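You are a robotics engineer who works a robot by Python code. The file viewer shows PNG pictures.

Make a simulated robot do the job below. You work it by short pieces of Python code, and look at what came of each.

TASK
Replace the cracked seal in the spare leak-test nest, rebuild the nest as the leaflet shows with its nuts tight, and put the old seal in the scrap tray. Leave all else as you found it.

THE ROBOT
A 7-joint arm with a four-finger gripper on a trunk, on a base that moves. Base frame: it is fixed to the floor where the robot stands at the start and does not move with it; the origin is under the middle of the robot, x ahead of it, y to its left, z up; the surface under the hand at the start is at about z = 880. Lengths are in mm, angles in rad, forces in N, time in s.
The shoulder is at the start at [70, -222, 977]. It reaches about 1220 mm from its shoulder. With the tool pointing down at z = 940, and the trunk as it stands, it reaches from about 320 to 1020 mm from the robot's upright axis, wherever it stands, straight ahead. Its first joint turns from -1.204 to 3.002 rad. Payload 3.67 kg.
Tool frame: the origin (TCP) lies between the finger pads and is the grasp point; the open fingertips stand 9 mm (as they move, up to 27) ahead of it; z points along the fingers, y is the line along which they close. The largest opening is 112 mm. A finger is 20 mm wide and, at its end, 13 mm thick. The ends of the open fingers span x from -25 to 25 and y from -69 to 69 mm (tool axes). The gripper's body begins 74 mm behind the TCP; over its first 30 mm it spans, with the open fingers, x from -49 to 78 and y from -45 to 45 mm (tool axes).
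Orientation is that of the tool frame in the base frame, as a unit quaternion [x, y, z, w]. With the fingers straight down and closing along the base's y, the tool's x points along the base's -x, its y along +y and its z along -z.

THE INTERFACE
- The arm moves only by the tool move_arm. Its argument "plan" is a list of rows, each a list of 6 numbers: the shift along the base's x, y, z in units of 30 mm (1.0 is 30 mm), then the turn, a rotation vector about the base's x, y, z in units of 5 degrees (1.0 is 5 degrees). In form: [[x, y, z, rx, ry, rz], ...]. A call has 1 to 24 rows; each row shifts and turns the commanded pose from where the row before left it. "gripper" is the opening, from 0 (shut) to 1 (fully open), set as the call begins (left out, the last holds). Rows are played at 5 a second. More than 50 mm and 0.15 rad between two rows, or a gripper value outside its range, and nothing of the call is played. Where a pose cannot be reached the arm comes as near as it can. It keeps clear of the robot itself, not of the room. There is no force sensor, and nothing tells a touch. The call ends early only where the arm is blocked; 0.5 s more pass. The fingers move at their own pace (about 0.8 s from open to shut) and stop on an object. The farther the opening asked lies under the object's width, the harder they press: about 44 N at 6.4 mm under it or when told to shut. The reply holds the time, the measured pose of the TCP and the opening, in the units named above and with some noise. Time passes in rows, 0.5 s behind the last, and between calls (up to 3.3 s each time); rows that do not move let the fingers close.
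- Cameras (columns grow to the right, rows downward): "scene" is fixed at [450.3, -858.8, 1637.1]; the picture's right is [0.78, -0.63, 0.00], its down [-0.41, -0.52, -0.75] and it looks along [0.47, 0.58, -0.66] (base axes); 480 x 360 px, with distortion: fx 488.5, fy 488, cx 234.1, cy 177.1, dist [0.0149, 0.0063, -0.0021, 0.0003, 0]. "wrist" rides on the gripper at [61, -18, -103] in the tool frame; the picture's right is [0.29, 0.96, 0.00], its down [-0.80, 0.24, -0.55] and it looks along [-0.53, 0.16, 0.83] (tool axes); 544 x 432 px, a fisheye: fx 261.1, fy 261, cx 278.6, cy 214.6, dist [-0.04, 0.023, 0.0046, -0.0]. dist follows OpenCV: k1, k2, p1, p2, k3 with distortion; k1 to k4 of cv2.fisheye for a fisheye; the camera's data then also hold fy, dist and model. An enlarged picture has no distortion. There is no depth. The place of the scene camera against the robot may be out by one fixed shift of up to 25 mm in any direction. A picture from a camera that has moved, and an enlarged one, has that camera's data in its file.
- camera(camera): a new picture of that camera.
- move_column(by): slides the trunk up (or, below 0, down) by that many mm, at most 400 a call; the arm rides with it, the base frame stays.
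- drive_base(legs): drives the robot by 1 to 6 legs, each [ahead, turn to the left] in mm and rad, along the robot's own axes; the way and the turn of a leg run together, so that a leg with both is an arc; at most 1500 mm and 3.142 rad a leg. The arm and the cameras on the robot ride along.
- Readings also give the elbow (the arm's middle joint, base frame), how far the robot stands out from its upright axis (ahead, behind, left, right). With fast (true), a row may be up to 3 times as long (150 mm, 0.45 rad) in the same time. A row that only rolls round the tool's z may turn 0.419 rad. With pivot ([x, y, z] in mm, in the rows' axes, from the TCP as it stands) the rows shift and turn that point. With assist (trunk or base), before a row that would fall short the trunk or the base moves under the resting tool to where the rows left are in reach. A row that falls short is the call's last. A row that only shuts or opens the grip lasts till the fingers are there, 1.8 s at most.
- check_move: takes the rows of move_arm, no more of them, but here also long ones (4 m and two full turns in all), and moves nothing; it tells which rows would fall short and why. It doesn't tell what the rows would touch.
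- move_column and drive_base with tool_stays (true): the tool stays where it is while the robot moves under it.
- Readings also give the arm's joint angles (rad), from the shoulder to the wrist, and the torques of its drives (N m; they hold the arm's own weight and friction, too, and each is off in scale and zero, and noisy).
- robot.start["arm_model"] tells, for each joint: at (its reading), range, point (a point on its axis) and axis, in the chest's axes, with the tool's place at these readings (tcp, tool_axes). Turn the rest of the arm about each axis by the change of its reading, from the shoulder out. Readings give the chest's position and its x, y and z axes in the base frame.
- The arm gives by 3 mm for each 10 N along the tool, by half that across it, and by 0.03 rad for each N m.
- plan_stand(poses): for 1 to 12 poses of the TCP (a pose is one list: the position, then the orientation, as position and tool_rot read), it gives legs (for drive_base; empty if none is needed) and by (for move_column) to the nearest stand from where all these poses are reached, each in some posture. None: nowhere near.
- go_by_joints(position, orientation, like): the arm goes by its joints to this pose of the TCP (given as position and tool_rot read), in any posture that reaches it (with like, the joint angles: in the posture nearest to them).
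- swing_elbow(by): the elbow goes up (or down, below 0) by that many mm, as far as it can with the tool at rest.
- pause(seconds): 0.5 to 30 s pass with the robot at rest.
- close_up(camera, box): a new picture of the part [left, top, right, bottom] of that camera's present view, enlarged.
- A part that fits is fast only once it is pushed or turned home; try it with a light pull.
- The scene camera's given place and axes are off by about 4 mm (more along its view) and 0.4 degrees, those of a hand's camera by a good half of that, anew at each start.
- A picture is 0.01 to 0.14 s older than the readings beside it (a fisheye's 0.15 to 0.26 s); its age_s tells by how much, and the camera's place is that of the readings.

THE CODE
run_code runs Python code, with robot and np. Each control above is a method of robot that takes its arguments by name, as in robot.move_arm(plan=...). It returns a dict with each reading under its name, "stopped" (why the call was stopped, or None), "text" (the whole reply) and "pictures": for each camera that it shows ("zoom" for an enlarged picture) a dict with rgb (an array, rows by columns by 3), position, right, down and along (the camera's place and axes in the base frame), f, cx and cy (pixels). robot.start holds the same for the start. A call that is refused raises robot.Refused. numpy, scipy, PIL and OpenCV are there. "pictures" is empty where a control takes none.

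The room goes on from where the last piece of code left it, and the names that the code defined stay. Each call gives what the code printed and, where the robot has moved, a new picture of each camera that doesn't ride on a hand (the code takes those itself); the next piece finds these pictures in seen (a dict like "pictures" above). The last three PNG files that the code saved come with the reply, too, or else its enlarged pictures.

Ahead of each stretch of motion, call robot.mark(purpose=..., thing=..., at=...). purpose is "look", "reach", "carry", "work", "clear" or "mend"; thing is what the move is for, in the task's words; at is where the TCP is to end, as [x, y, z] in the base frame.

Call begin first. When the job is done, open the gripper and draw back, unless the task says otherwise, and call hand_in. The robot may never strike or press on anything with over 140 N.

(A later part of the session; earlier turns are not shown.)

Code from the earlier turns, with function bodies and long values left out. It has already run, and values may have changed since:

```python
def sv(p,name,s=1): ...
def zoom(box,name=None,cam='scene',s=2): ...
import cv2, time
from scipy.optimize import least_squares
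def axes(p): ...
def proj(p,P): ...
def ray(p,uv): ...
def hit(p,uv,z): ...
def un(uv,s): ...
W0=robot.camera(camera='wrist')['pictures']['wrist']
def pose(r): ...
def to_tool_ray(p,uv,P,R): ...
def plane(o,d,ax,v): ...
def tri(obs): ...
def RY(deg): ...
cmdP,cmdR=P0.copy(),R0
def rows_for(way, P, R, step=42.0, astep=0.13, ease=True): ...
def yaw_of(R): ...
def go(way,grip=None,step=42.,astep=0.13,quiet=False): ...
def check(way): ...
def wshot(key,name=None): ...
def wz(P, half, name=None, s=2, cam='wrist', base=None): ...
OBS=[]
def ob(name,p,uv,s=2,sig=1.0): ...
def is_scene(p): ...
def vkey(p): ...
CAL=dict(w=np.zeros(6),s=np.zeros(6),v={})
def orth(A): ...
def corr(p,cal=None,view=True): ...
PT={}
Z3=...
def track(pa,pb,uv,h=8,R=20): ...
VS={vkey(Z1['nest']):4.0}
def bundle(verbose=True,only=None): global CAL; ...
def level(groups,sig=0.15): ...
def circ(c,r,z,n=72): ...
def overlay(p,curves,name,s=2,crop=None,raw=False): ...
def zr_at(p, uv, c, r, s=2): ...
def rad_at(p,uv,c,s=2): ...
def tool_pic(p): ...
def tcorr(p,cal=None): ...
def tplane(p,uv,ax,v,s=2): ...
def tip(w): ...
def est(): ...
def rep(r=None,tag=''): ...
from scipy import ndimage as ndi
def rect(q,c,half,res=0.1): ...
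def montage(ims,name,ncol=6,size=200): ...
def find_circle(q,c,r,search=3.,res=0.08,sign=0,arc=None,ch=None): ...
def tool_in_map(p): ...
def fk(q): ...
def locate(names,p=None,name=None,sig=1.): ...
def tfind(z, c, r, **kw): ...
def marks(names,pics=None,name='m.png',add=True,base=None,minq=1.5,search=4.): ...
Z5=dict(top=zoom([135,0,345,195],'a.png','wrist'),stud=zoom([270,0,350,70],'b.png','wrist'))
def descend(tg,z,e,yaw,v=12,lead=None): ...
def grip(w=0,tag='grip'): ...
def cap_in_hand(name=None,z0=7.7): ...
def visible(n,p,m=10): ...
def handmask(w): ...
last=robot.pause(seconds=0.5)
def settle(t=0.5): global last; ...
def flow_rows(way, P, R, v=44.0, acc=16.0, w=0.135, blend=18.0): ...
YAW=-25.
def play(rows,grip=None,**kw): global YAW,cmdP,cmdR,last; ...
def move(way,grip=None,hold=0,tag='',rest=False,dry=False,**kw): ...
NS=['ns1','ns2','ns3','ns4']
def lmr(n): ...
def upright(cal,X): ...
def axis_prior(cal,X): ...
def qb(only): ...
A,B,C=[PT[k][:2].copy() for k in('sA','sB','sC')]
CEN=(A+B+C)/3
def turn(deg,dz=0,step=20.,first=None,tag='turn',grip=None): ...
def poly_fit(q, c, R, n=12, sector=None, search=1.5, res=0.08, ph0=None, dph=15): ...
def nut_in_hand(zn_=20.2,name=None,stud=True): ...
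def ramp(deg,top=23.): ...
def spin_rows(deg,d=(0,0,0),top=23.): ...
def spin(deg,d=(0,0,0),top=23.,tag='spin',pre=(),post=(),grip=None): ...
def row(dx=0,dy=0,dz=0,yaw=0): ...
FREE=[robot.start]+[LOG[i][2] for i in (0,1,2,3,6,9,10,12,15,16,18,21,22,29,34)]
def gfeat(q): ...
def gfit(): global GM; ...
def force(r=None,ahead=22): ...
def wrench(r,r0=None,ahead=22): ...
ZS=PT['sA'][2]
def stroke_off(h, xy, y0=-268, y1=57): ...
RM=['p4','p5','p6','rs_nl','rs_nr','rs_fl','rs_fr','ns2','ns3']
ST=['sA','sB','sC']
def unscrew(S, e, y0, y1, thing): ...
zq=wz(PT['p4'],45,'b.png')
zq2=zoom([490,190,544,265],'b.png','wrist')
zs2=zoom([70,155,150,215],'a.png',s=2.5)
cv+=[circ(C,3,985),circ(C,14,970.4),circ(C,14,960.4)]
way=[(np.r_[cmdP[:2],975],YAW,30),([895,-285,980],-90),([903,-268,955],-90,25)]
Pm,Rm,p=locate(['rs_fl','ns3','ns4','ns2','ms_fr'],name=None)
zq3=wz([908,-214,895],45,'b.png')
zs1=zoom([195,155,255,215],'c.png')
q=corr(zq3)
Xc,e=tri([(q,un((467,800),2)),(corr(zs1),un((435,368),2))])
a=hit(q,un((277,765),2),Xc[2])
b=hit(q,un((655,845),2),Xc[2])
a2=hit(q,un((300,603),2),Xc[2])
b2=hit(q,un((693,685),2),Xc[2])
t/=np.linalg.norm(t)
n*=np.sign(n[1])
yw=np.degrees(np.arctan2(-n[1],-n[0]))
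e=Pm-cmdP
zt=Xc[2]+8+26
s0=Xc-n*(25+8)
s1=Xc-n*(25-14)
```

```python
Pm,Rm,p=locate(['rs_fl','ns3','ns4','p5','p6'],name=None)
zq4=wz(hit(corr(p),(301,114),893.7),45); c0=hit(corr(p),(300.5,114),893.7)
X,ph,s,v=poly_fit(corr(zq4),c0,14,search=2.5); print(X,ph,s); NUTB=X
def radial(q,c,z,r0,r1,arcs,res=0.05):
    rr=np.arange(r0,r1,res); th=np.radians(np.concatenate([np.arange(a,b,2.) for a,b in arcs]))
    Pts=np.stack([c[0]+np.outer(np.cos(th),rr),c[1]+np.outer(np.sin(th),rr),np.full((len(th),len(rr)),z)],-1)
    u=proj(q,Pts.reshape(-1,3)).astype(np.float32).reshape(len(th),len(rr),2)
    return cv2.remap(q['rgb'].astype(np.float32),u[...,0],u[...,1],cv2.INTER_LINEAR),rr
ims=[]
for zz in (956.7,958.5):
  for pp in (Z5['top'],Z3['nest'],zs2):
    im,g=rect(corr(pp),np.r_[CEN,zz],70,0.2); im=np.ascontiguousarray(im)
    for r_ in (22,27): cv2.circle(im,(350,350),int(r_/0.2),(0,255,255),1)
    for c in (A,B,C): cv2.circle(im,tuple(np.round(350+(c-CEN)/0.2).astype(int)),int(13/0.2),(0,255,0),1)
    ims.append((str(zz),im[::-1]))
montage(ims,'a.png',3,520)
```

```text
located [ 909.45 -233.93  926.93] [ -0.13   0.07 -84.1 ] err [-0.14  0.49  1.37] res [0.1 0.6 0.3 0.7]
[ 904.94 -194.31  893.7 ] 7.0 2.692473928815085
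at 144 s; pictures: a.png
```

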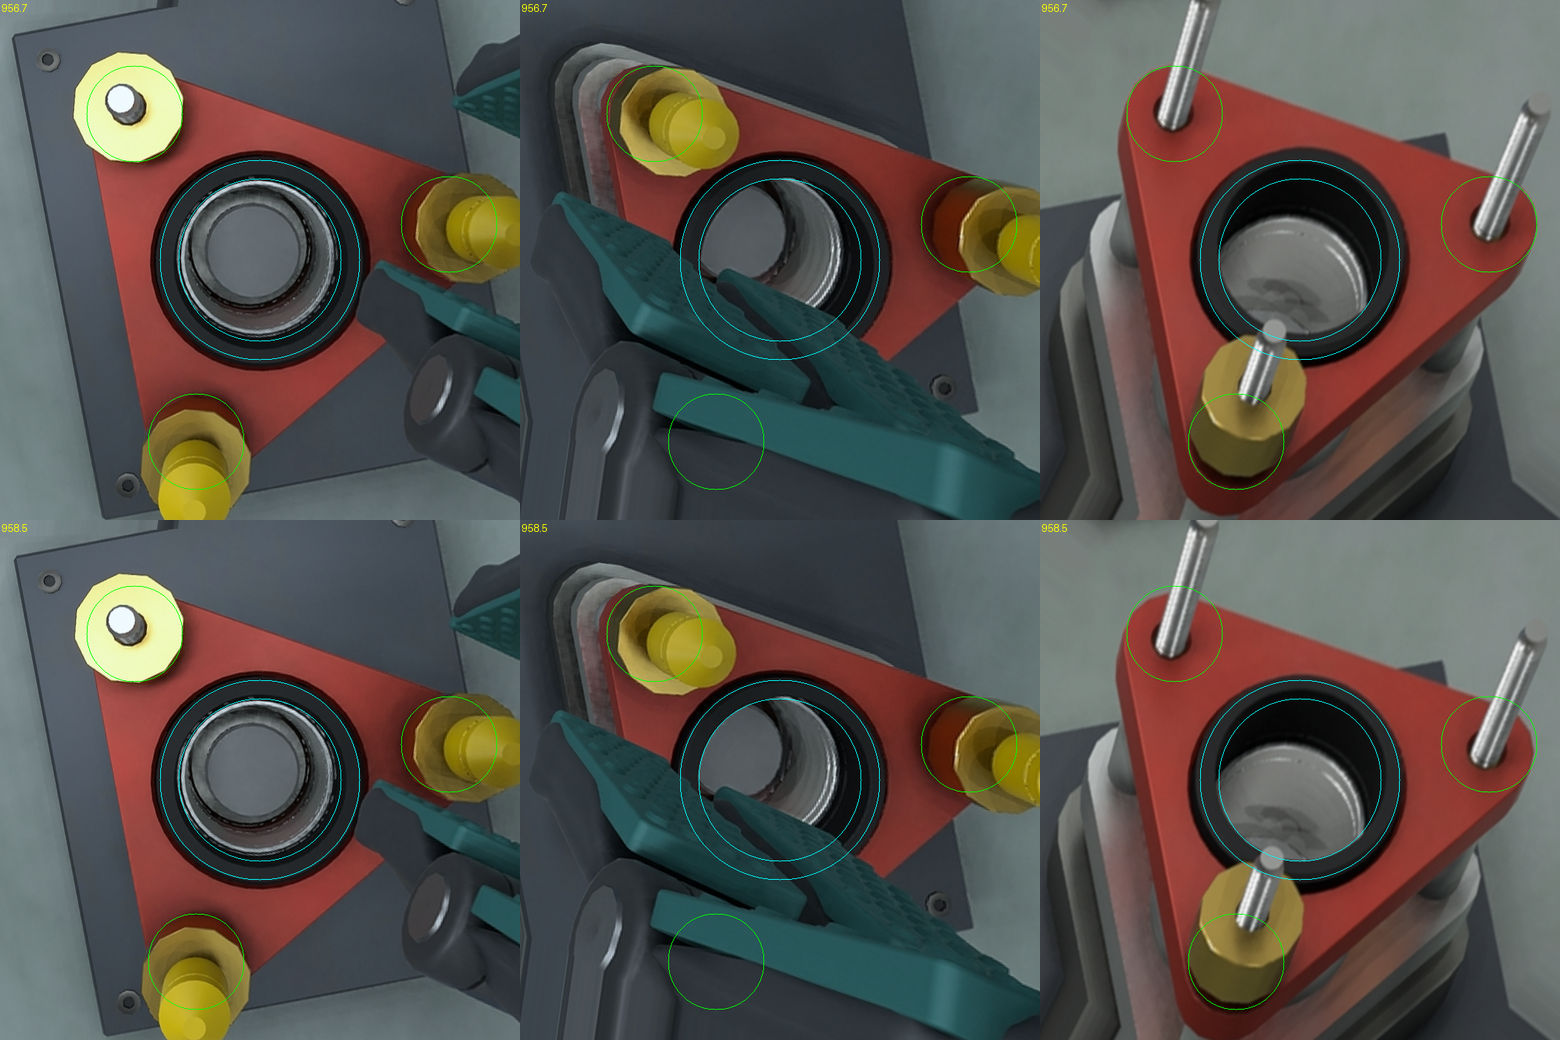

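```python
robot.mark(purpose='reach',thing='third nut',at=[*C,988])
way=[(np.r_[cmdP[:2]+[-3,-3],960],YAW,30),([835,-225,1042],-160),(np.r_[C+[1.5,-2],1040],-276),(np.r_[C+[1.5,-2],1020],-276,20)]
move(way,w=0.3,blend=25,dry=True)
move(way,w=0.3,blend=25,rest=True,grip=44); FREE.append(last)
Pm,Rm,p=locate(NS+ST+['ms_nr','ms_fr','rs_nl'],name='m.png'); sv(p,'a.png',2)
print(robot.check_move(plan=[row(dz=-33),row(yaw=110),row(yaw=110),row(yaw=104)])['text'])
```

```text
15 rows, fast True every row is in reach
 t 148.7 cmd [ 675.71 -189.98 1020.  ] read [ 677.2 -190.8 1020. ] cam [ 676.19 -188.05 1022.02] err [0.48 1.93 2.02] rpy [ 0.08 -0.09 83.86] cmdyaw 84.0 grip 44.0 stop None
    q [2.45 0.71 0.94 1.84 2.19 1.45 2.56] tau [33.33 -9.13 20.5  -8.72 -0.1  -0.14  0.  ]
  located [ 675.99 -188.62 1020.75] [ 0.08 -0.02 83.87] err [0.28 1.36 0.75] res [0.6 0.4 0.6 0.7]
every row is in reach
at 149 s; pictures: scene, m.png, a.png
```

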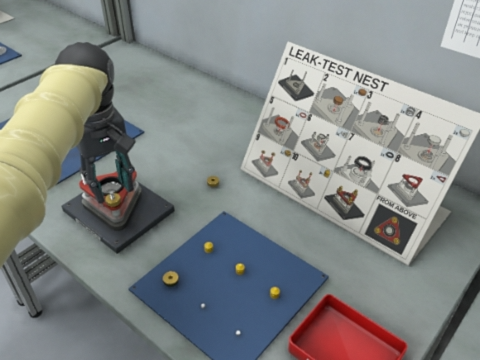

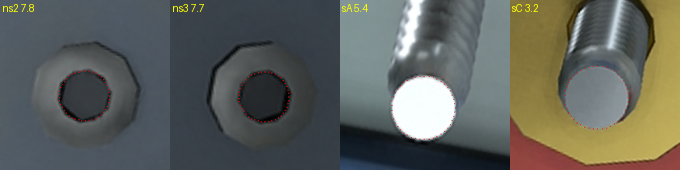

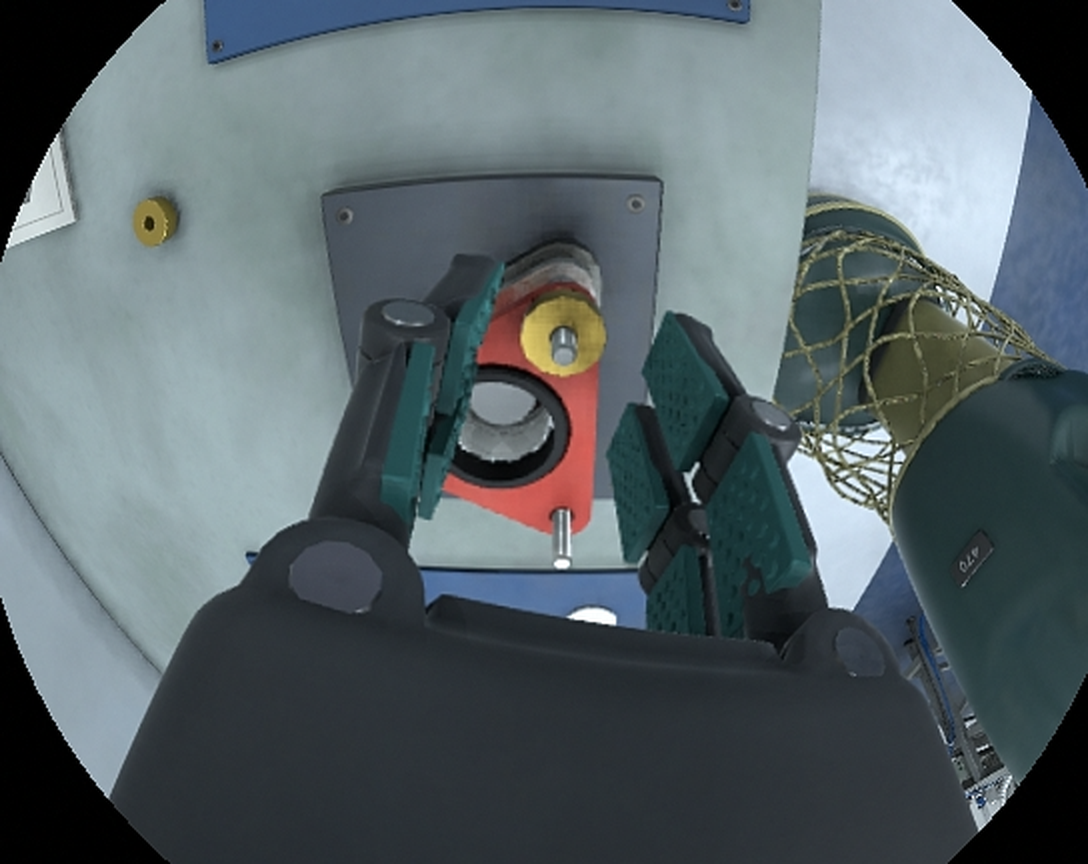

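```python
def stroke_off(h,xy,y0,y1,ez=1.0):
    zt=max(988,ZS-h+15.5); zn_=zt-(ZS-h); d=np.r_[xy,zt-ez]-cmdP
    play([row(*d),row()]+spin_rows(y0-YAW),38)
    if last['stopped']: raise RuntimeError(last['text'])
    Pg=np.array(last['position'])
    r=play([row()]+spin_rows(y1-YAW,(0,0,4.8),21),20,fast=True)
    if r['stopped']: raise RuntimeError(r['text'])
    F=force(); print('t',r['time_s'],'at grip',Pg,'end',r['position'],'cmd',cmdP,'F',F,'w',r['grip_width'],'zn',round(zn_,1))
    X,ph,h2=nut_in_hand(zn_)
    return h2,F,zn_,X
e=Pm-cmdP; y0,y1=-276,48
descend(C,988,e,YAW); xy=C-0.55*e[:2]; print(force())
robot.mark(purpose='work',thing='third nut',at=[*C,995])
r=play([row(),row(yaw=6),row(yaw=12)]+spin_rows(y1-YAW-18,np.r_[xy-cmdP[:2],4.5],21),0,fast=True); assert not r['stopped'],r['text']
print('end',r['position'],'cmd',cmdP,'F',force(),'w',r['grip_width'],'q',r['joint angles'])
X,ph,h=nut_in_hand(17.7); freed=False
for i in range(5):
    h2,F,ZN,X=stroke_off(h,xy,y0,y1); print(i+2,h-h2); dh=h-h2; h=h2
    if F[2]>-3 and dh>2.0: freed=True; break
if freed:
    robot.mark(purpose='carry',thing='third nut',at=[*PT['p5'][:2],915])
    print(force())
    zoom([225,125,345,245],'a.png','wrist')
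```

```text
t 149.7 cmd [ 673.93 -189.34  987.25] read [ 675.4 -188.9  988. ] cam [ 673.52 -187.74  988.55] err [-0.42  1.6   1.3 ] rpy [ 0.01 -0.04 83.86] cmdyaw 84.0 grip 44.0 stop None
    q [2.43 0.72 0.92 1.88 2.15 1.4  2.58] tau [32.38 -8.92 19.69 -8.02 -0.07 -0.13  0.03]
[-0.38 -0.13  1.81  0.  ]
end [674.9, -189.8, 988.7] cmd [ 674.06 -188.73  991.75] F [  2.32   3.44 -10.88   0.1 ] w 25.8 q [1.923, 0.84, 1.592, 1.88, 1.888, 1.766, -2.902]
  nut in hand [-0.02  0.14 17.7 ] phase 15 q 3.3 stud over nut 13.3 (q 3.5)
t 162.7 at grip [ 674.  -189.9  987.6] end [676.0, -189.2, 989.3] cmd [ 674.06 -188.73  991.8 ] F [ 2.81  2.64 -8.99  0.12] w 25.6 zn 16.3
  nut in hand [ 0.14  0.22 16.27] phase 18 q 3.4 stud over nut 12.0 (q 3.6)
2 1.2820405982801013
t 171.1 at grip [ 674.2 -189.9  987.3] end [675.9, -188.5, 990.3] cmd [ 674.06 -188.73  992.31] F [ 1.54  0.77 -9.29  0.15] w 25.4 zn 15.5
  nut in hand [ 0.46  0.06 15.5 ] phase 23 q 3.1 stud over nut 11.0 (q 3.8)
3 1.0562639699278833
t 179.2 at grip [ 674.7 -188.8  989.3] end [675.3, -188.4, 990.3] cmd [ 674.06 -188.73  993.37] F [ 5.58  1.31 -9.22  0.21] w 25.0 zn 15.5
  nut in hand [ 0.14  0.38 15.5 ] phase 29 q 3.3 stud over nut 9.8 (q 3.5)
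4 1.1568768167892642
t 187.3 at grip [ 675.  -190.4  989.8] end [675.4, -190.0, 995.6] cmd [ 674.06 -188.73  994.53] F [ 1.34 -0.3   1.03  0.11] w 25.6 zn 15.5
  nut in hand [-0.26  0.06 15.5 ] phase 7 q 3.4 stud over nut 6.0 (q 3.7)
5 3.7632497567553145
[ 1.34 -0.3   1.03  0.11]
at 187 s; pictures: scene, a.png
```

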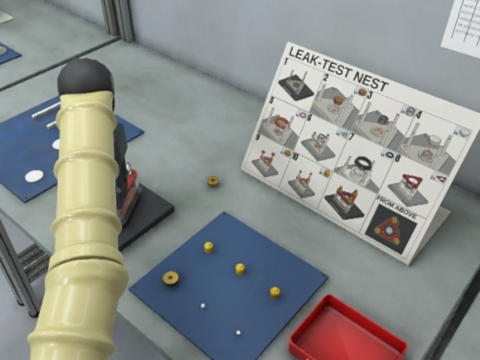

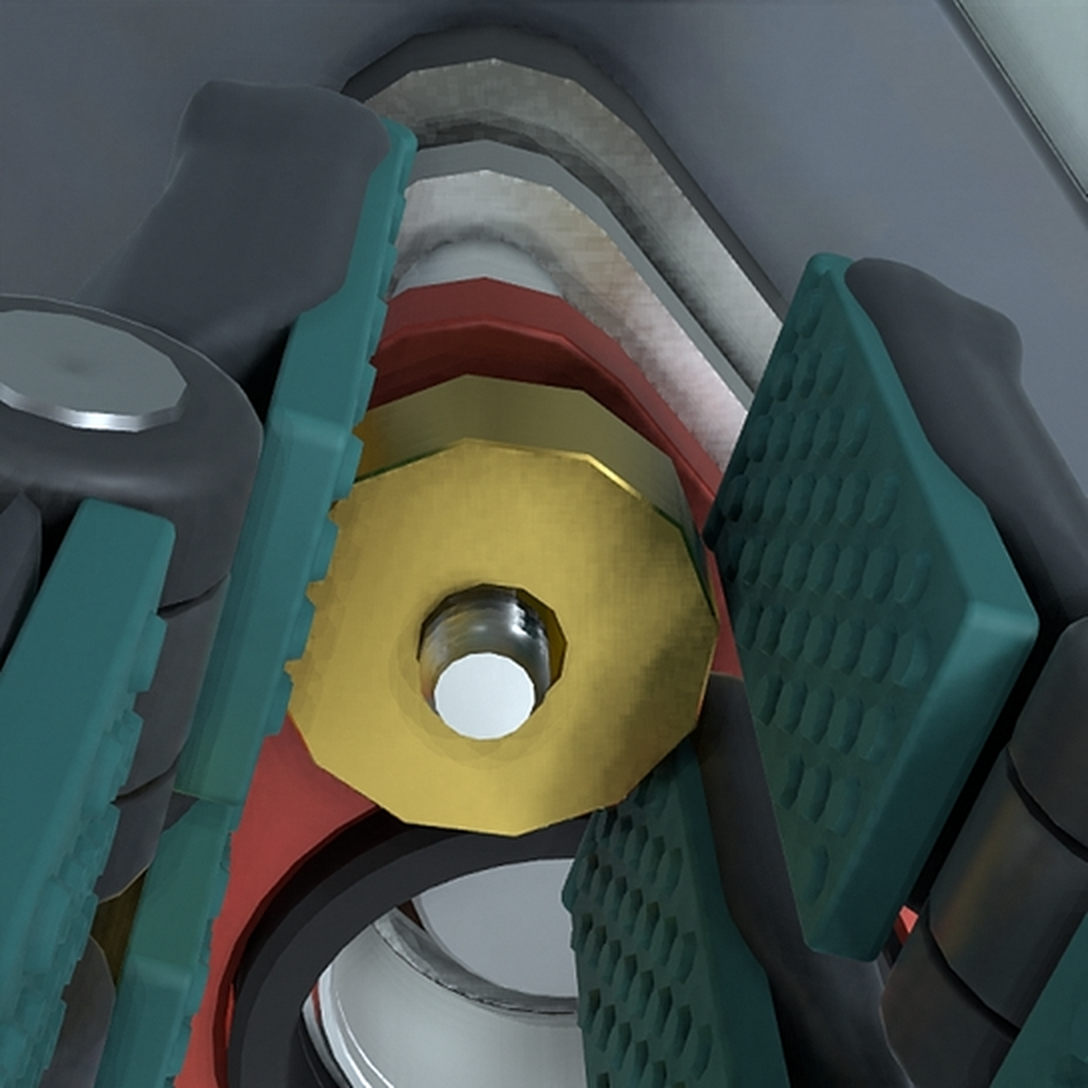

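```python
move([(cmdP+[0.2,0,26],YAW,6)]); print(force()); X,ph,_=nut_in_hand(15.5,stud=False)
assert last['grip_width']>24 and np.linalg.norm(X[:2])<1.2
tg=PT['p5'][:2]
move([(np.r_[cmdP[:2],1036],YAW,30),(np.r_[tg+[-5,90],1010],-35),(np.r_[tg+[1,0],965],-45),(np.r_[tg+[1,0],925],-45,25)],blend=20,w=0.2,rest=True)
FREE.append(last)
Pm,Rm,p=locate([n for n in RM if n not in('p4','p5')],name='m.png'); X,ph,_=nut_in_hand(15.5,stud=False); sv(p,'a.png',2)
```

```text
t 188.9 cmd [ 674.26 -188.73 1020.53] read [ 675.  -188.  1021.5] cam [ 673.85 -188.71 1021.43] err [-0.41  0.02  0.91] rpy [ 0.18 -0.07 47.26] cmdyaw 48.0 grip 25.6 stop None
    q [ 1.94  0.83  1.63  1.85  1.92  1.81 -2.9 ] tau [36.71 -2.75 23.04 -4.48  0.05  0.01  0.12]
[ 0.25  0.32 -0.76  0.11]
  nut in hand [-0.26  0.06 15.5 ] phase 7 q 2.7
 t 192.6 cmd [ 698.71 -443.52  925.  ] read [ 698.4 -445.1  926.5] cam [ 698.58 -445.29  925.87] err [-0.13 -1.77  0.87] rpy [  0.2   -0.19 -45.45] cmdyaw -45.0 grip 25.6 stop None
    q [ 2.03  1.17  1.33  1.78  1.78  1.71 -1.74] tau [ 30.67 -11.2   23.97  -2.21  -0.06  -0.1    0.04]
  located [ 698.36 -445.51  926.15] [  0.17  -0.21 -45.45] err [-0.35 -1.99  1.15] res [0.1 0.1]
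  nut in hand [-0.26 -0.02 15.5 ] phase 7 q 4.3
at 193 s; pictures: scene, m.png, a.png
```

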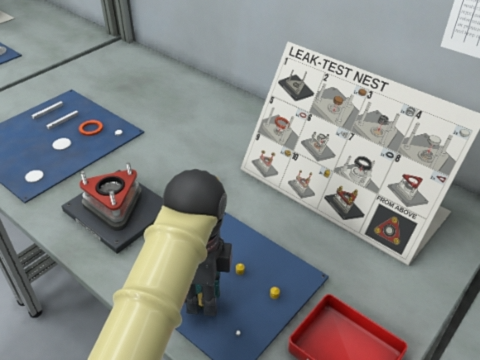

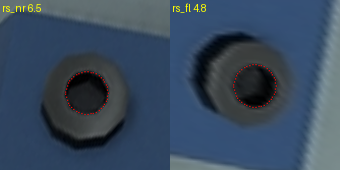

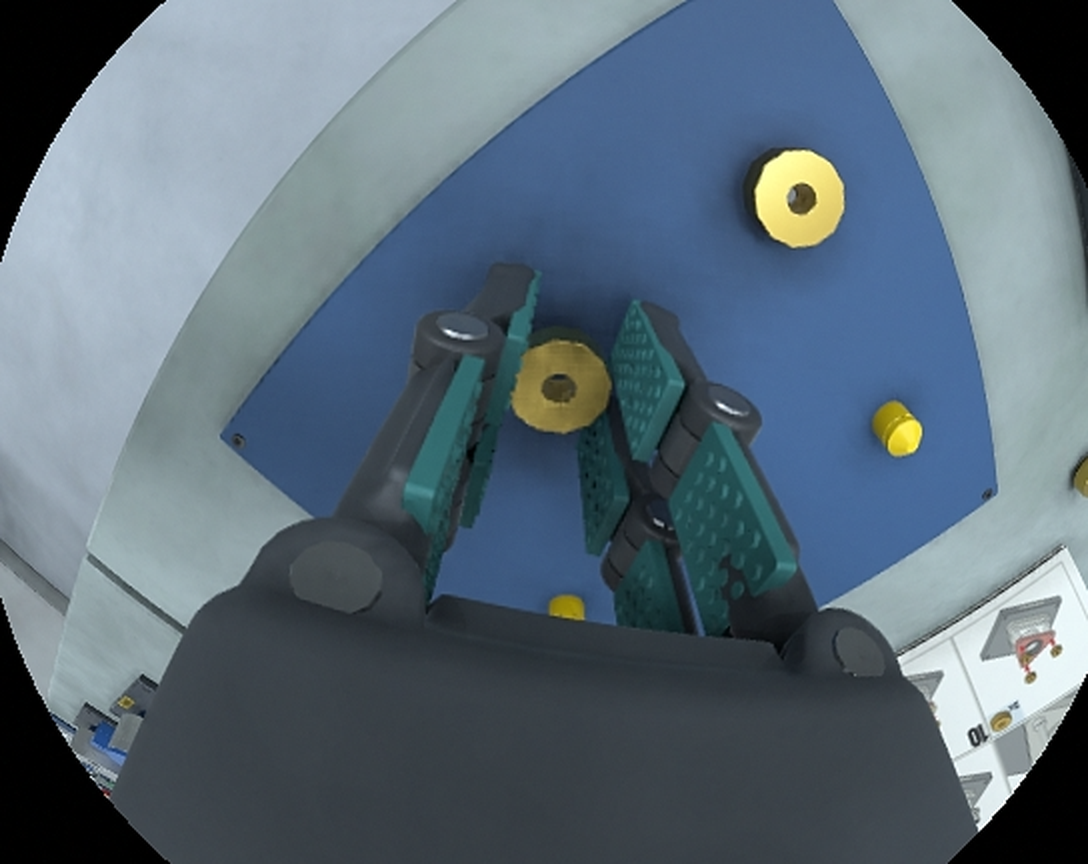

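```python
off=Rm.apply(np.r_[X[:2],29])[:2]
descend(tg-off,915,Pm-cmdP,YAW,v=6); F=force(); print(F)
assert F[2]<6 and last['position'][2]<917.5
robot.mark(purpose='clear',thing='third nut',at=[*tg,950])
play([row()],grip=44); z=wz(np.r_[tg,895],60,'b.png')
UB=(B-CEN)/np.linalg.norm(B-CEN); TH=np.mean([(np.degrees(np.arctan2(*(v-CEN)[::-1]))-a) for v,a in((B,0),(A,120),(C,-120))]); print(TH)
UB=np.array([np.cos(np.radians(TH)),np.sin(np.radians(TH))]); YP=TH-90; GP=CEN+12.6*UB
robot.mark(purpose='reach',thing='red plate',at=[*GP,959])
move([(np.r_[cmdP[:2],950],YAW,30)]+[(np.r_[cmdP[:2]+[0,20],985],YAW-5)],blend=10) if False else None
rows=flow_rows([(np.r_[cmdP[:2],960],YAW,30),(np.r_[cmdP[:2]+[0,90],1035],-60),(np.r_[GP,1035],YP),(np.r_[GP,1008],YP,20)],cmdP,cmdR,blend=25)
print(len(rows))
```

```text
t 193.7 cmd [ 697.76 -441.32  913.85] read [ 698.  -442.   914.3] cam [ 697.48 -443.53  915.51] err [-0.28 -2.21  1.66] rpy [  0.19  -0.23 -45.54] cmdyaw -45.0 grip 25.6 stop None
    q [ 2.02  1.17  1.32  1.79  1.77  1.69 -1.74] tau [ 30.56 -10.51  23.54  -2.28   0.05   0.03  -0.08]
[ 0.38  0.31  0.49 -0.09]
10.616491961417125
12
at 194 s; pictures: scene, b.png
```

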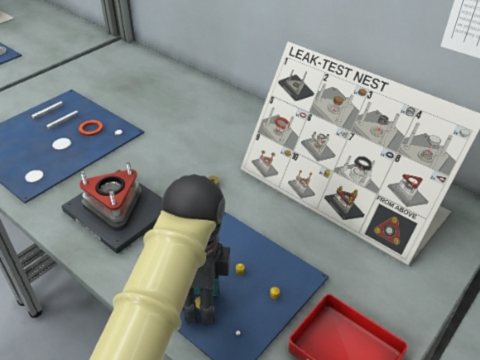

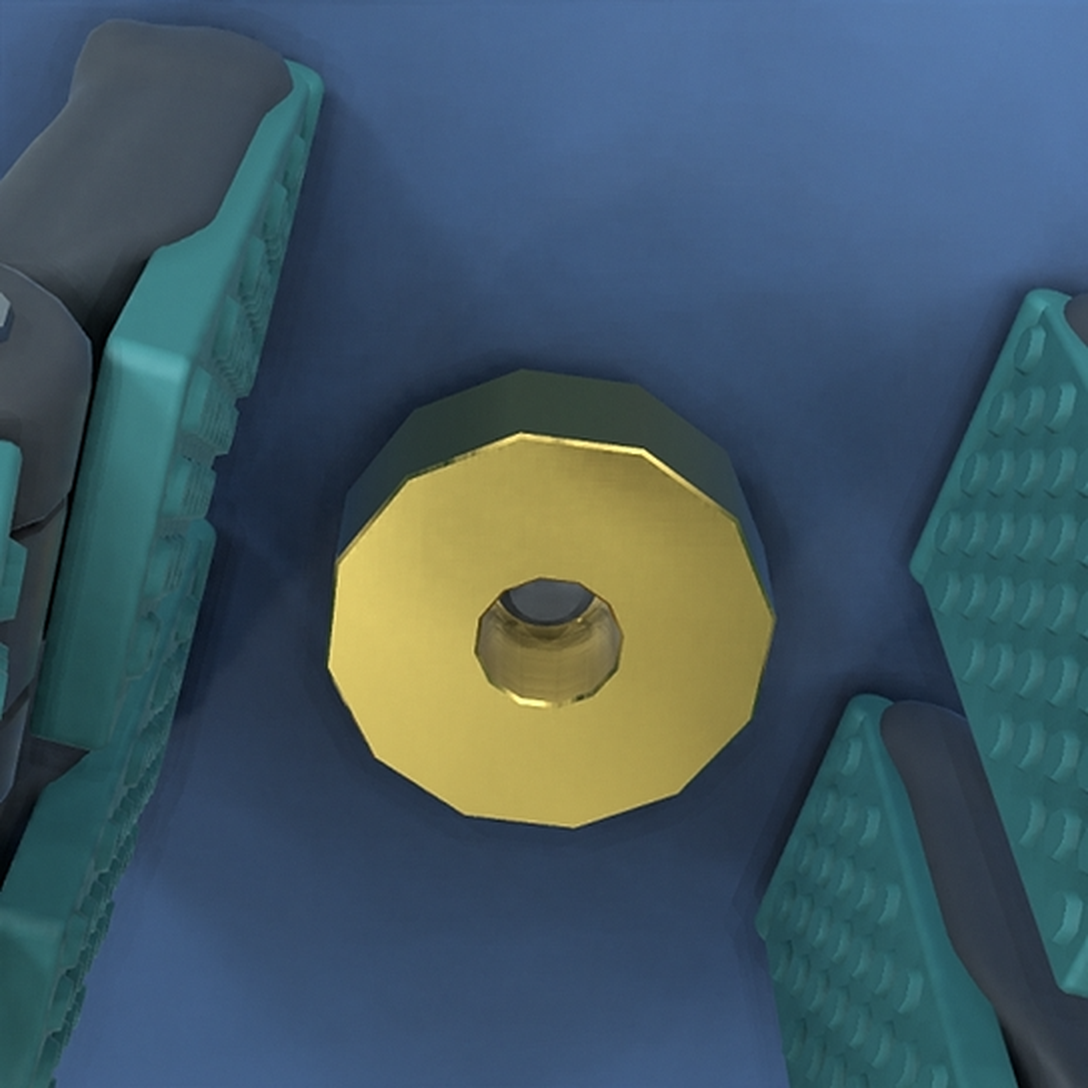

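```python
move([(np.r_[cmdP[:2],960],YAW,30),(np.r_[cmdP[:2]+[0,90],1035],-60),(np.r_[GP,1035],YP),(np.r_[GP,1008],YP,20)],blend=25,grip=112,rest=True); FREE.append(last)
Pm,Rm,p=locate(NS+ST+['ms_nr','ms_fr','rs_nl','rs_fl'],name='m.png'); sv(p,'a.png',2)
Z7=zoom([130,60,430,330],None,'wrist')
def tri_outline(c,th,z,rc,R=52,n=14):
    pts=[]
    for k in range(3):
        a=np.radians(th+120*k); o=c+R*np.array([np.cos(a),np.sin(a)])
        pts+=[o+rc*np.array([np.cos(t),np.sin(t)]) for t in np.linspace(a-np.pi/3,a+np.pi/3,n)]
        a2=a+2*np.pi/3; nx=c+R*np.array([np.cos(a2),np.sin(a2)])+rc*np.array([np.cos(a+np.pi/3),np.sin(a+np.pi/3)]); s=pts[-1]
        pts+=[s+(nx-s)*t for t in np.linspace(0,1,25)[1:-1]]
    return np.c_[np.array(pts),np.full(len(pts),z)]
overlay(Z7,[tri_outline(CEN,TH,956.7,13),tri_outline(CEN,TH,950.7,13),circ(CEN,29.5,956.7)],'b.png',2.5)
```

```text
t 197.7 cmd [ 703.86 -136.71 1008.  ] read [ 703.4 -137.3 1007.9] cam [ 702.95 -139.23 1008.08] err [-0.91 -2.53  0.08] rpy [ -0.07  -0.19 -79.71] cmdyaw -79.4 grip 111.7 stop None
    q [ 2.09  0.71  1.38  1.78  1.98  1.65 -0.7 ] tau [38.17 -3.54 22.23 -5.91 -0.09 -0.12  0.14]
  located [ 702.22 -138.07 1008.52] [ -0.2   -0.22 -79.72] err [-1.64 -1.36  0.52] res [ 0.7  0.6  0.9  1.1  1.1 45.8  2.1  1.6  1.6]
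at 198 s; pictures: scene, m.png, a.png, b.png
```

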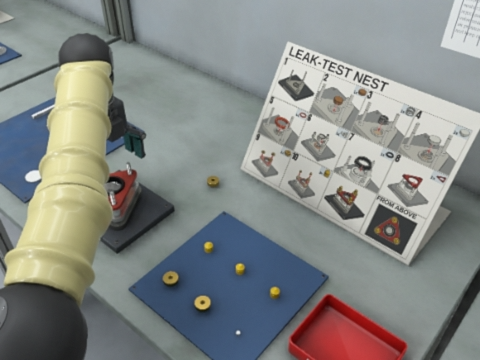

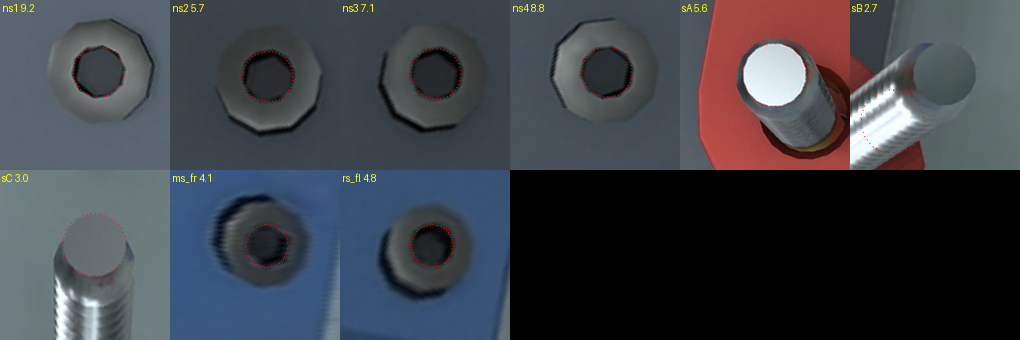

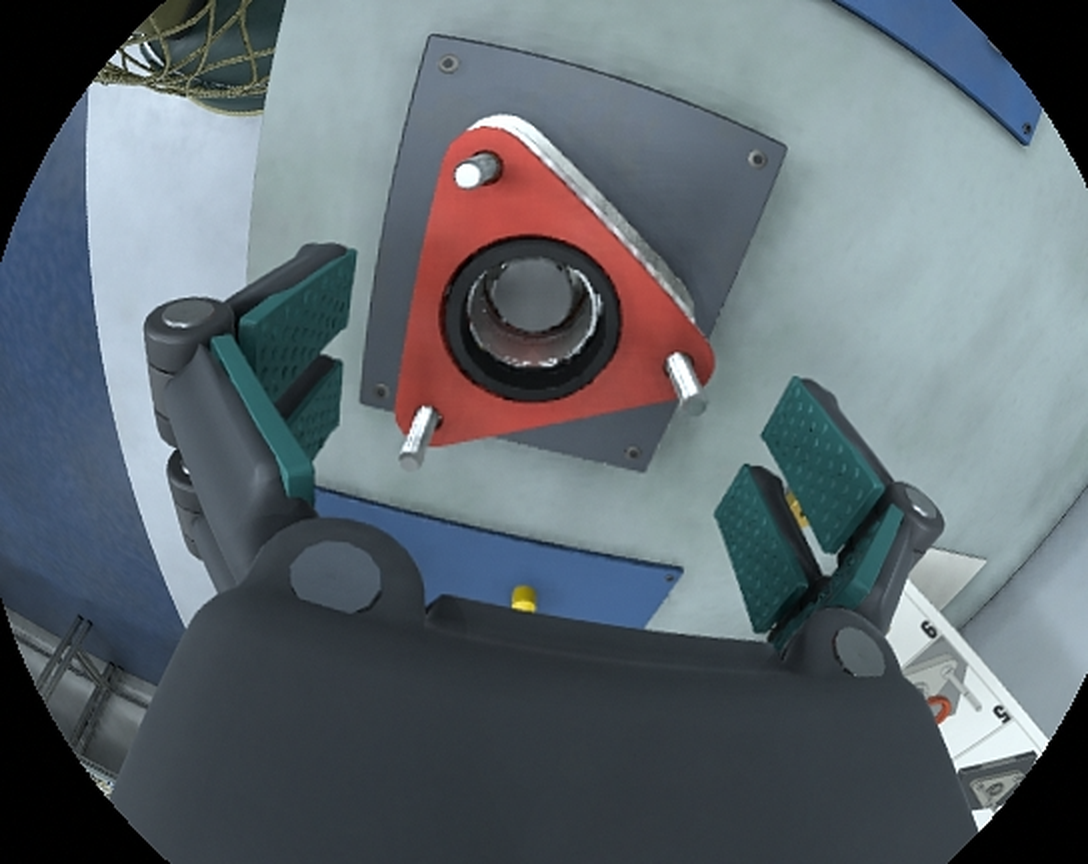

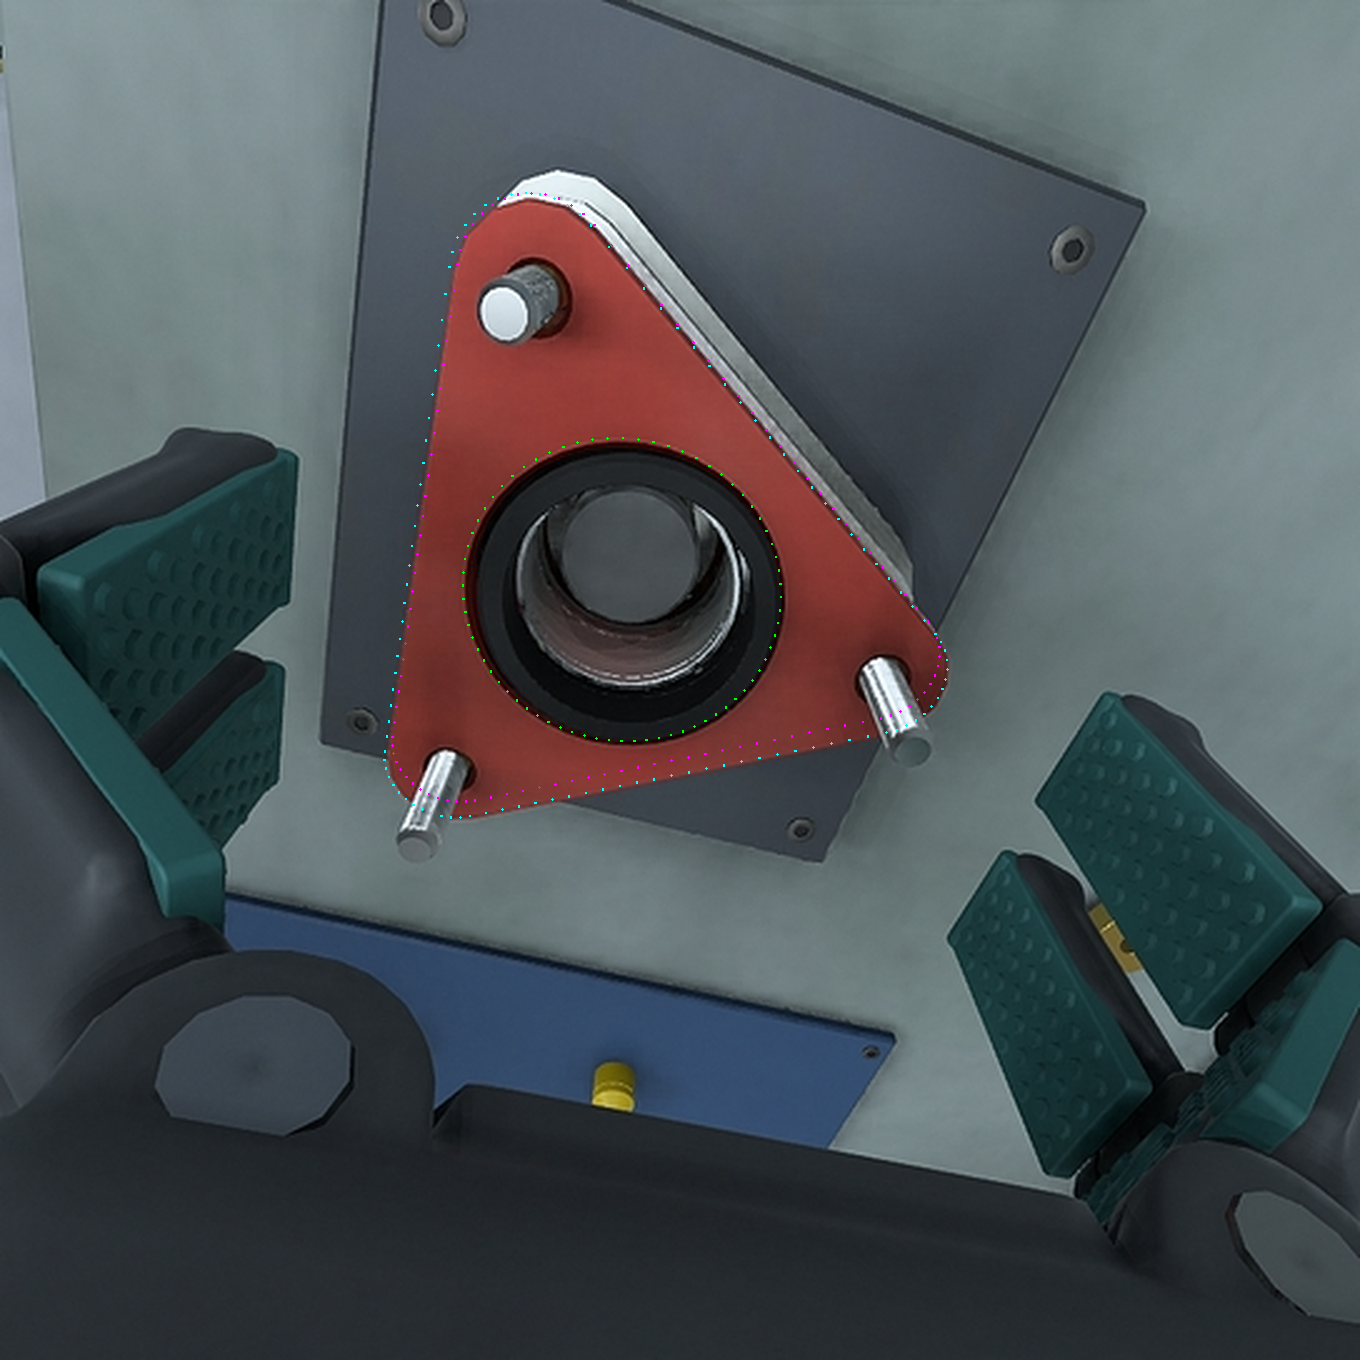

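```python
def locate(names,p=None,name=None,quiet=False):
    p=p or robot.camera(camera='wrist')['pictures']['wrist']; k=vkey(p); VS[k]=2.
    OBS[:]=[o for o in OBS if vkey(o[1])!=k]; CAL['v'].pop(k,None)
    n0=len(OBS); marks(names,name=name,base=p); new=OBS[n0:]; del OBS[n0:]
    while True:
        def res(x):
            cal=dict(CAL,v={k:x}); out=[]
            for n,z,uv,s in new: out+=list((proj(corr(z,cal),PT[n])[0]-uv)/s/0.5)
            return np.r_[out,x[:3]/0.7,x[3:]/0.0015]
        s=least_squares(res,np.zeros(6),x_scale=[1,1,1,.002,.002,.002],loss='cauchy',f_scale=2.5); rr=np.hypot(*s.fun[:-6].reshape(-1,2).T)
        if len(new) and rr.max()>5: print('  dropped',new.pop(rr.argmax())[0],round(rr.max(),1))
        else: break
    CAL['v'][k]=s.x; OBS.extend(new)
    Pm,Rm=tool_in_map(p); print('  located',Pm,yaw_of(Rm),'err',Pm-cmdP,'res',dict(zip([o[0] for o in new],np.round(rr,1).tolist())))
    return Pm,Rm,p
Pm,Rm,p=locate(NS+ST+['ms_nr','ms_fr','rs_nl','rs_fl'])
def yerr(Rm): return (yaw_of(Rm)[2]-YAW+180)%360-180
descend(GP+0.4*UB,959,Pm-cmdP,YP-yerr(Rm),v=16); print(force())
grip(); settle(); print(force())
Pm,Rm,p=locate(NS+ST); sv(p,'a.png',2); GRP=(Pm,Rm); zoom([80,160,160,240],'b.png')
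```

```text
dropped sB 46.7
  located [ 702.09 -138.07 1008.39] [ -0.15  -0.23 -79.7 ] err [-1.77 -1.36  0.39] res {'ns1': 1.1, 'ns2': 0.3, 'ns3': 0.4, 'ns4': 0.4, 'sA': 1.5, 'sC': 1.0, 'ms_fr': 1.3, 'rs_fl': 1.5}
 t 198.8 cmd [ 706.03 -135.27  958.61] read [ 707.6 -134.9  959.6] cam [ 706.07 -137.18  960.31] err [ 0.04 -1.9   1.7 ] rpy [ -0.08  -0.22 -79.67] cmdyaw -79.1 grip 111.7 stop None
    q [ 2.05  0.72  1.35  1.81  1.94  1.58 -0.69] tau [38.51 -2.65 23.05 -5.78 -0.03 -0.1   0.07]
[-0.4   0.08 -0.16  0.07]
grip width 103.0 wrench [-3.62 -1.26  0.34  0.16]
[-3.23 -1.06  1.2   0.03]
  located [ 704.06 -135.92  960.3 ] [ -0.34  -0.1  -79.79] err [-1.97 -0.64  1.69] res {'ns1': 0.4, 'ns3': 0.9, 'ns4': 1.1, 'sA': 0.8}
at 200 s; pictures: scene, a.png, b.png
```

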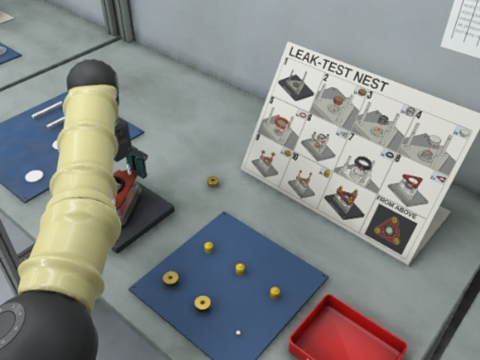

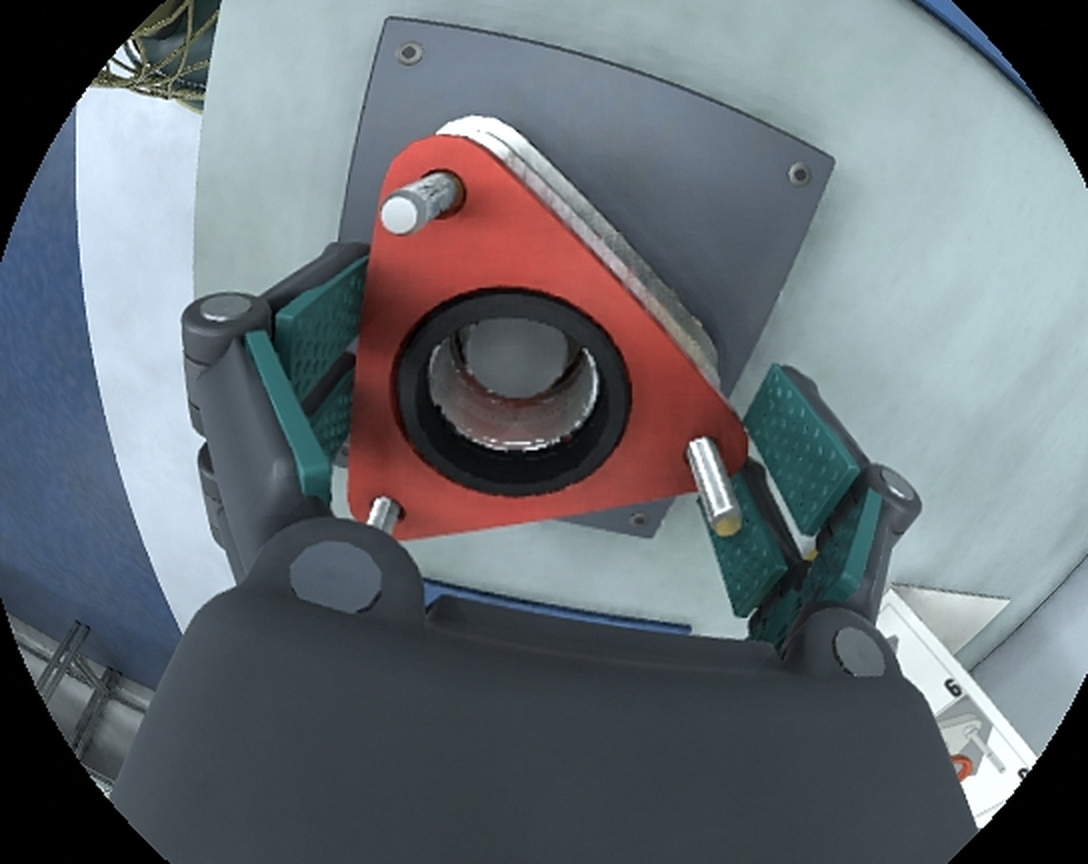

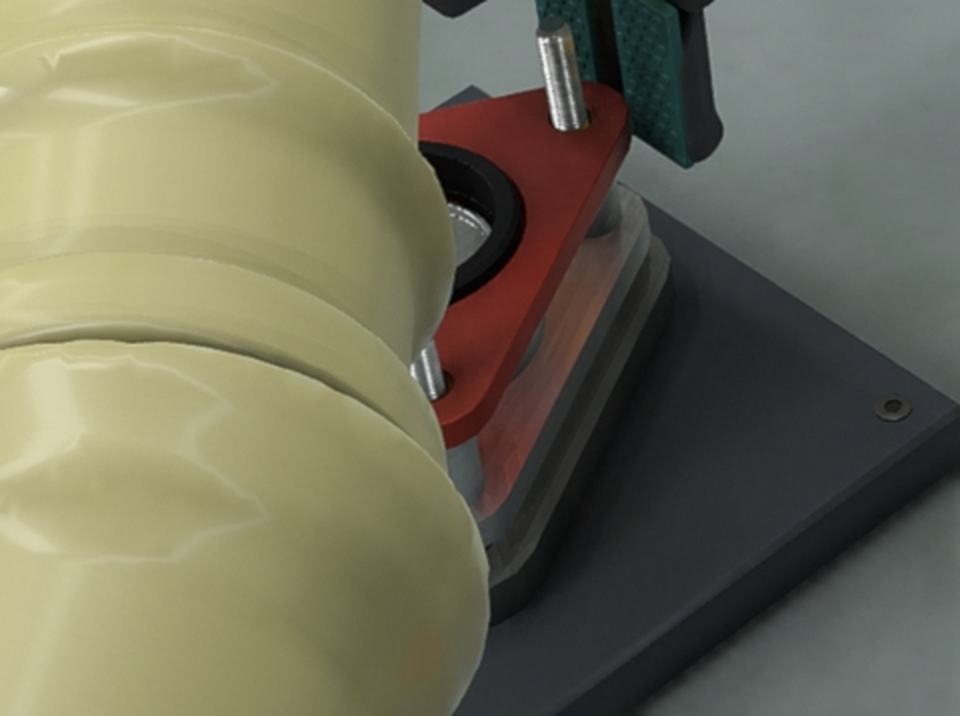

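```python
print([tplane(p,uv,1,52) for uv in [(775,367),(742,425)]],tip(103))
def outline_fit(q,pts,c,search=2.5,res=0.1,dth=2.,mask=None):
    # rigid fit (shift and turn in a level plane) of an outline, given as a list of curves, to the picture's edges
    P=np.vstack(pts); N=np.vstack([np.gradient(a[:,:2],axis=0)[:,::-1]*[1,-1] for a in pts]); N/=np.linalg.norm(N,axis=1)[:,None]+1e-9
    if mask is not None: k=mask(P); P=P[k]; N=N[k]
    im=ndi.gaussian_filter(q['rgb'].astype(np.float32),(0.7,0.7,0))
    def samp(X):
        u=proj(q,X).astype(np.float32); return cv2.remap(im,u[:,:1],u[:,1:],cv2.INTER_LINEAR)[:,0]
    def tr(x):
        a=np.radians(x[2]); M=np.array([[np.cos(a),-np.sin(a)],[np.sin(a),np.cos(a)]])
        return np.c_[(P[:,:2]-c)@M.T+c+x[:2],P[:,2]],np.c_[N@M.T,np.zeros(len(N))]
    def score(x):
        X,n=tr(x); return np.sqrt(np.linalg.norm(samp(X+0.25*n)-samp(X-0.25*n),axis=1)).mean()
    best=np.zeros(3)
    for st,rg,ds,dr in ((0.4,search,0.5,dth),(0.1,0.4,0.1,0.4)):
        g=np.arange(-rg,rg+1e-6,st); cand=[best+[a,b,t] for a in g for b in g for t in np.arange(-dr,dr+1e-6,ds)]
        s=[score(x) for x in cand]; best=cand[int(np.argmax(s))]
    return best,max(s),tr(best)[0]
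def unmasked(q,w):
    M=handmask(w); b=dict(W0,position=q['position'],right=q['right'],down=q['down'],along=q['along'])
    def f(P):
        u=np.clip(proj(b,P),0,[543,431]).astype(int); return M[u[:,1],u[:,0]]==0
    return f
def plate_in_hand(zt,name=None):
    z=zoom([150,50,400,290],None,'wrist'); q=tcorr(z); c=np.array([0,-12.6])
    holes=[circ(c+52*np.array([np.cos(a),np.sin(a)]),5,zt,24) for a in np.radians([90,210,330])]
    x,s,P=outline_fit(q,[tri_outline(c,90,zt,12.7),circ(c,29.3,zt)]+holes,c,mask=unmasked(q,last['grip_width']))
    print('  plate in hand: centre',c+x[:2],'turn',round(x[2],2),'score',round(s,1))
    if name: overlay(q,[P],name,2,raw=True)
    return c+x[:2],x[2]
ZT=Pm[2]-956.7; plate_in_hand(ZT)
robot.mark(purpose='carry',thing='red plate',at=[752,273,903])
move([(cmdP+[-0.9,-0.3,6],YAW,4),(cmdP+[-0.9,-0.3,44],YAW,8)],blend=2); print(force())
cP,tP=plate_in_hand(ZT,'b.png'); wshot('h','a.png')
```

```text
[array([24.97, 52.  , 12.61]), array([ 5.09, 52.  , 13.68])] 13.333944353406004
  plate in hand: centre [ -1.1 -11.9] turn -0.3 score 6.5
 t 202.3 cmd [ 705.13 -135.57 1002.61] read [ 705.1 -135.8 1004.8] cam [ 703.53 -136.76 1003.81] err [-1.6  -1.18  1.2 ] rpy [ -0.36  -0.02 -79.76] cmdyaw -79.1 grip 103.0 stop None
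    q [ 2.09  0.71  1.38  1.78  1.98  1.64 -0.7 ] tau [38.86 -3.28 22.72 -5.9   0.02 -0.05  0.08]
[-0.01  0.06 -0.56  0.07]
  plate in hand: centre [ -1.5 -12. ] turn -0.7 score 5.3
at 202 s; pictures: scene, b.png, a.png
```

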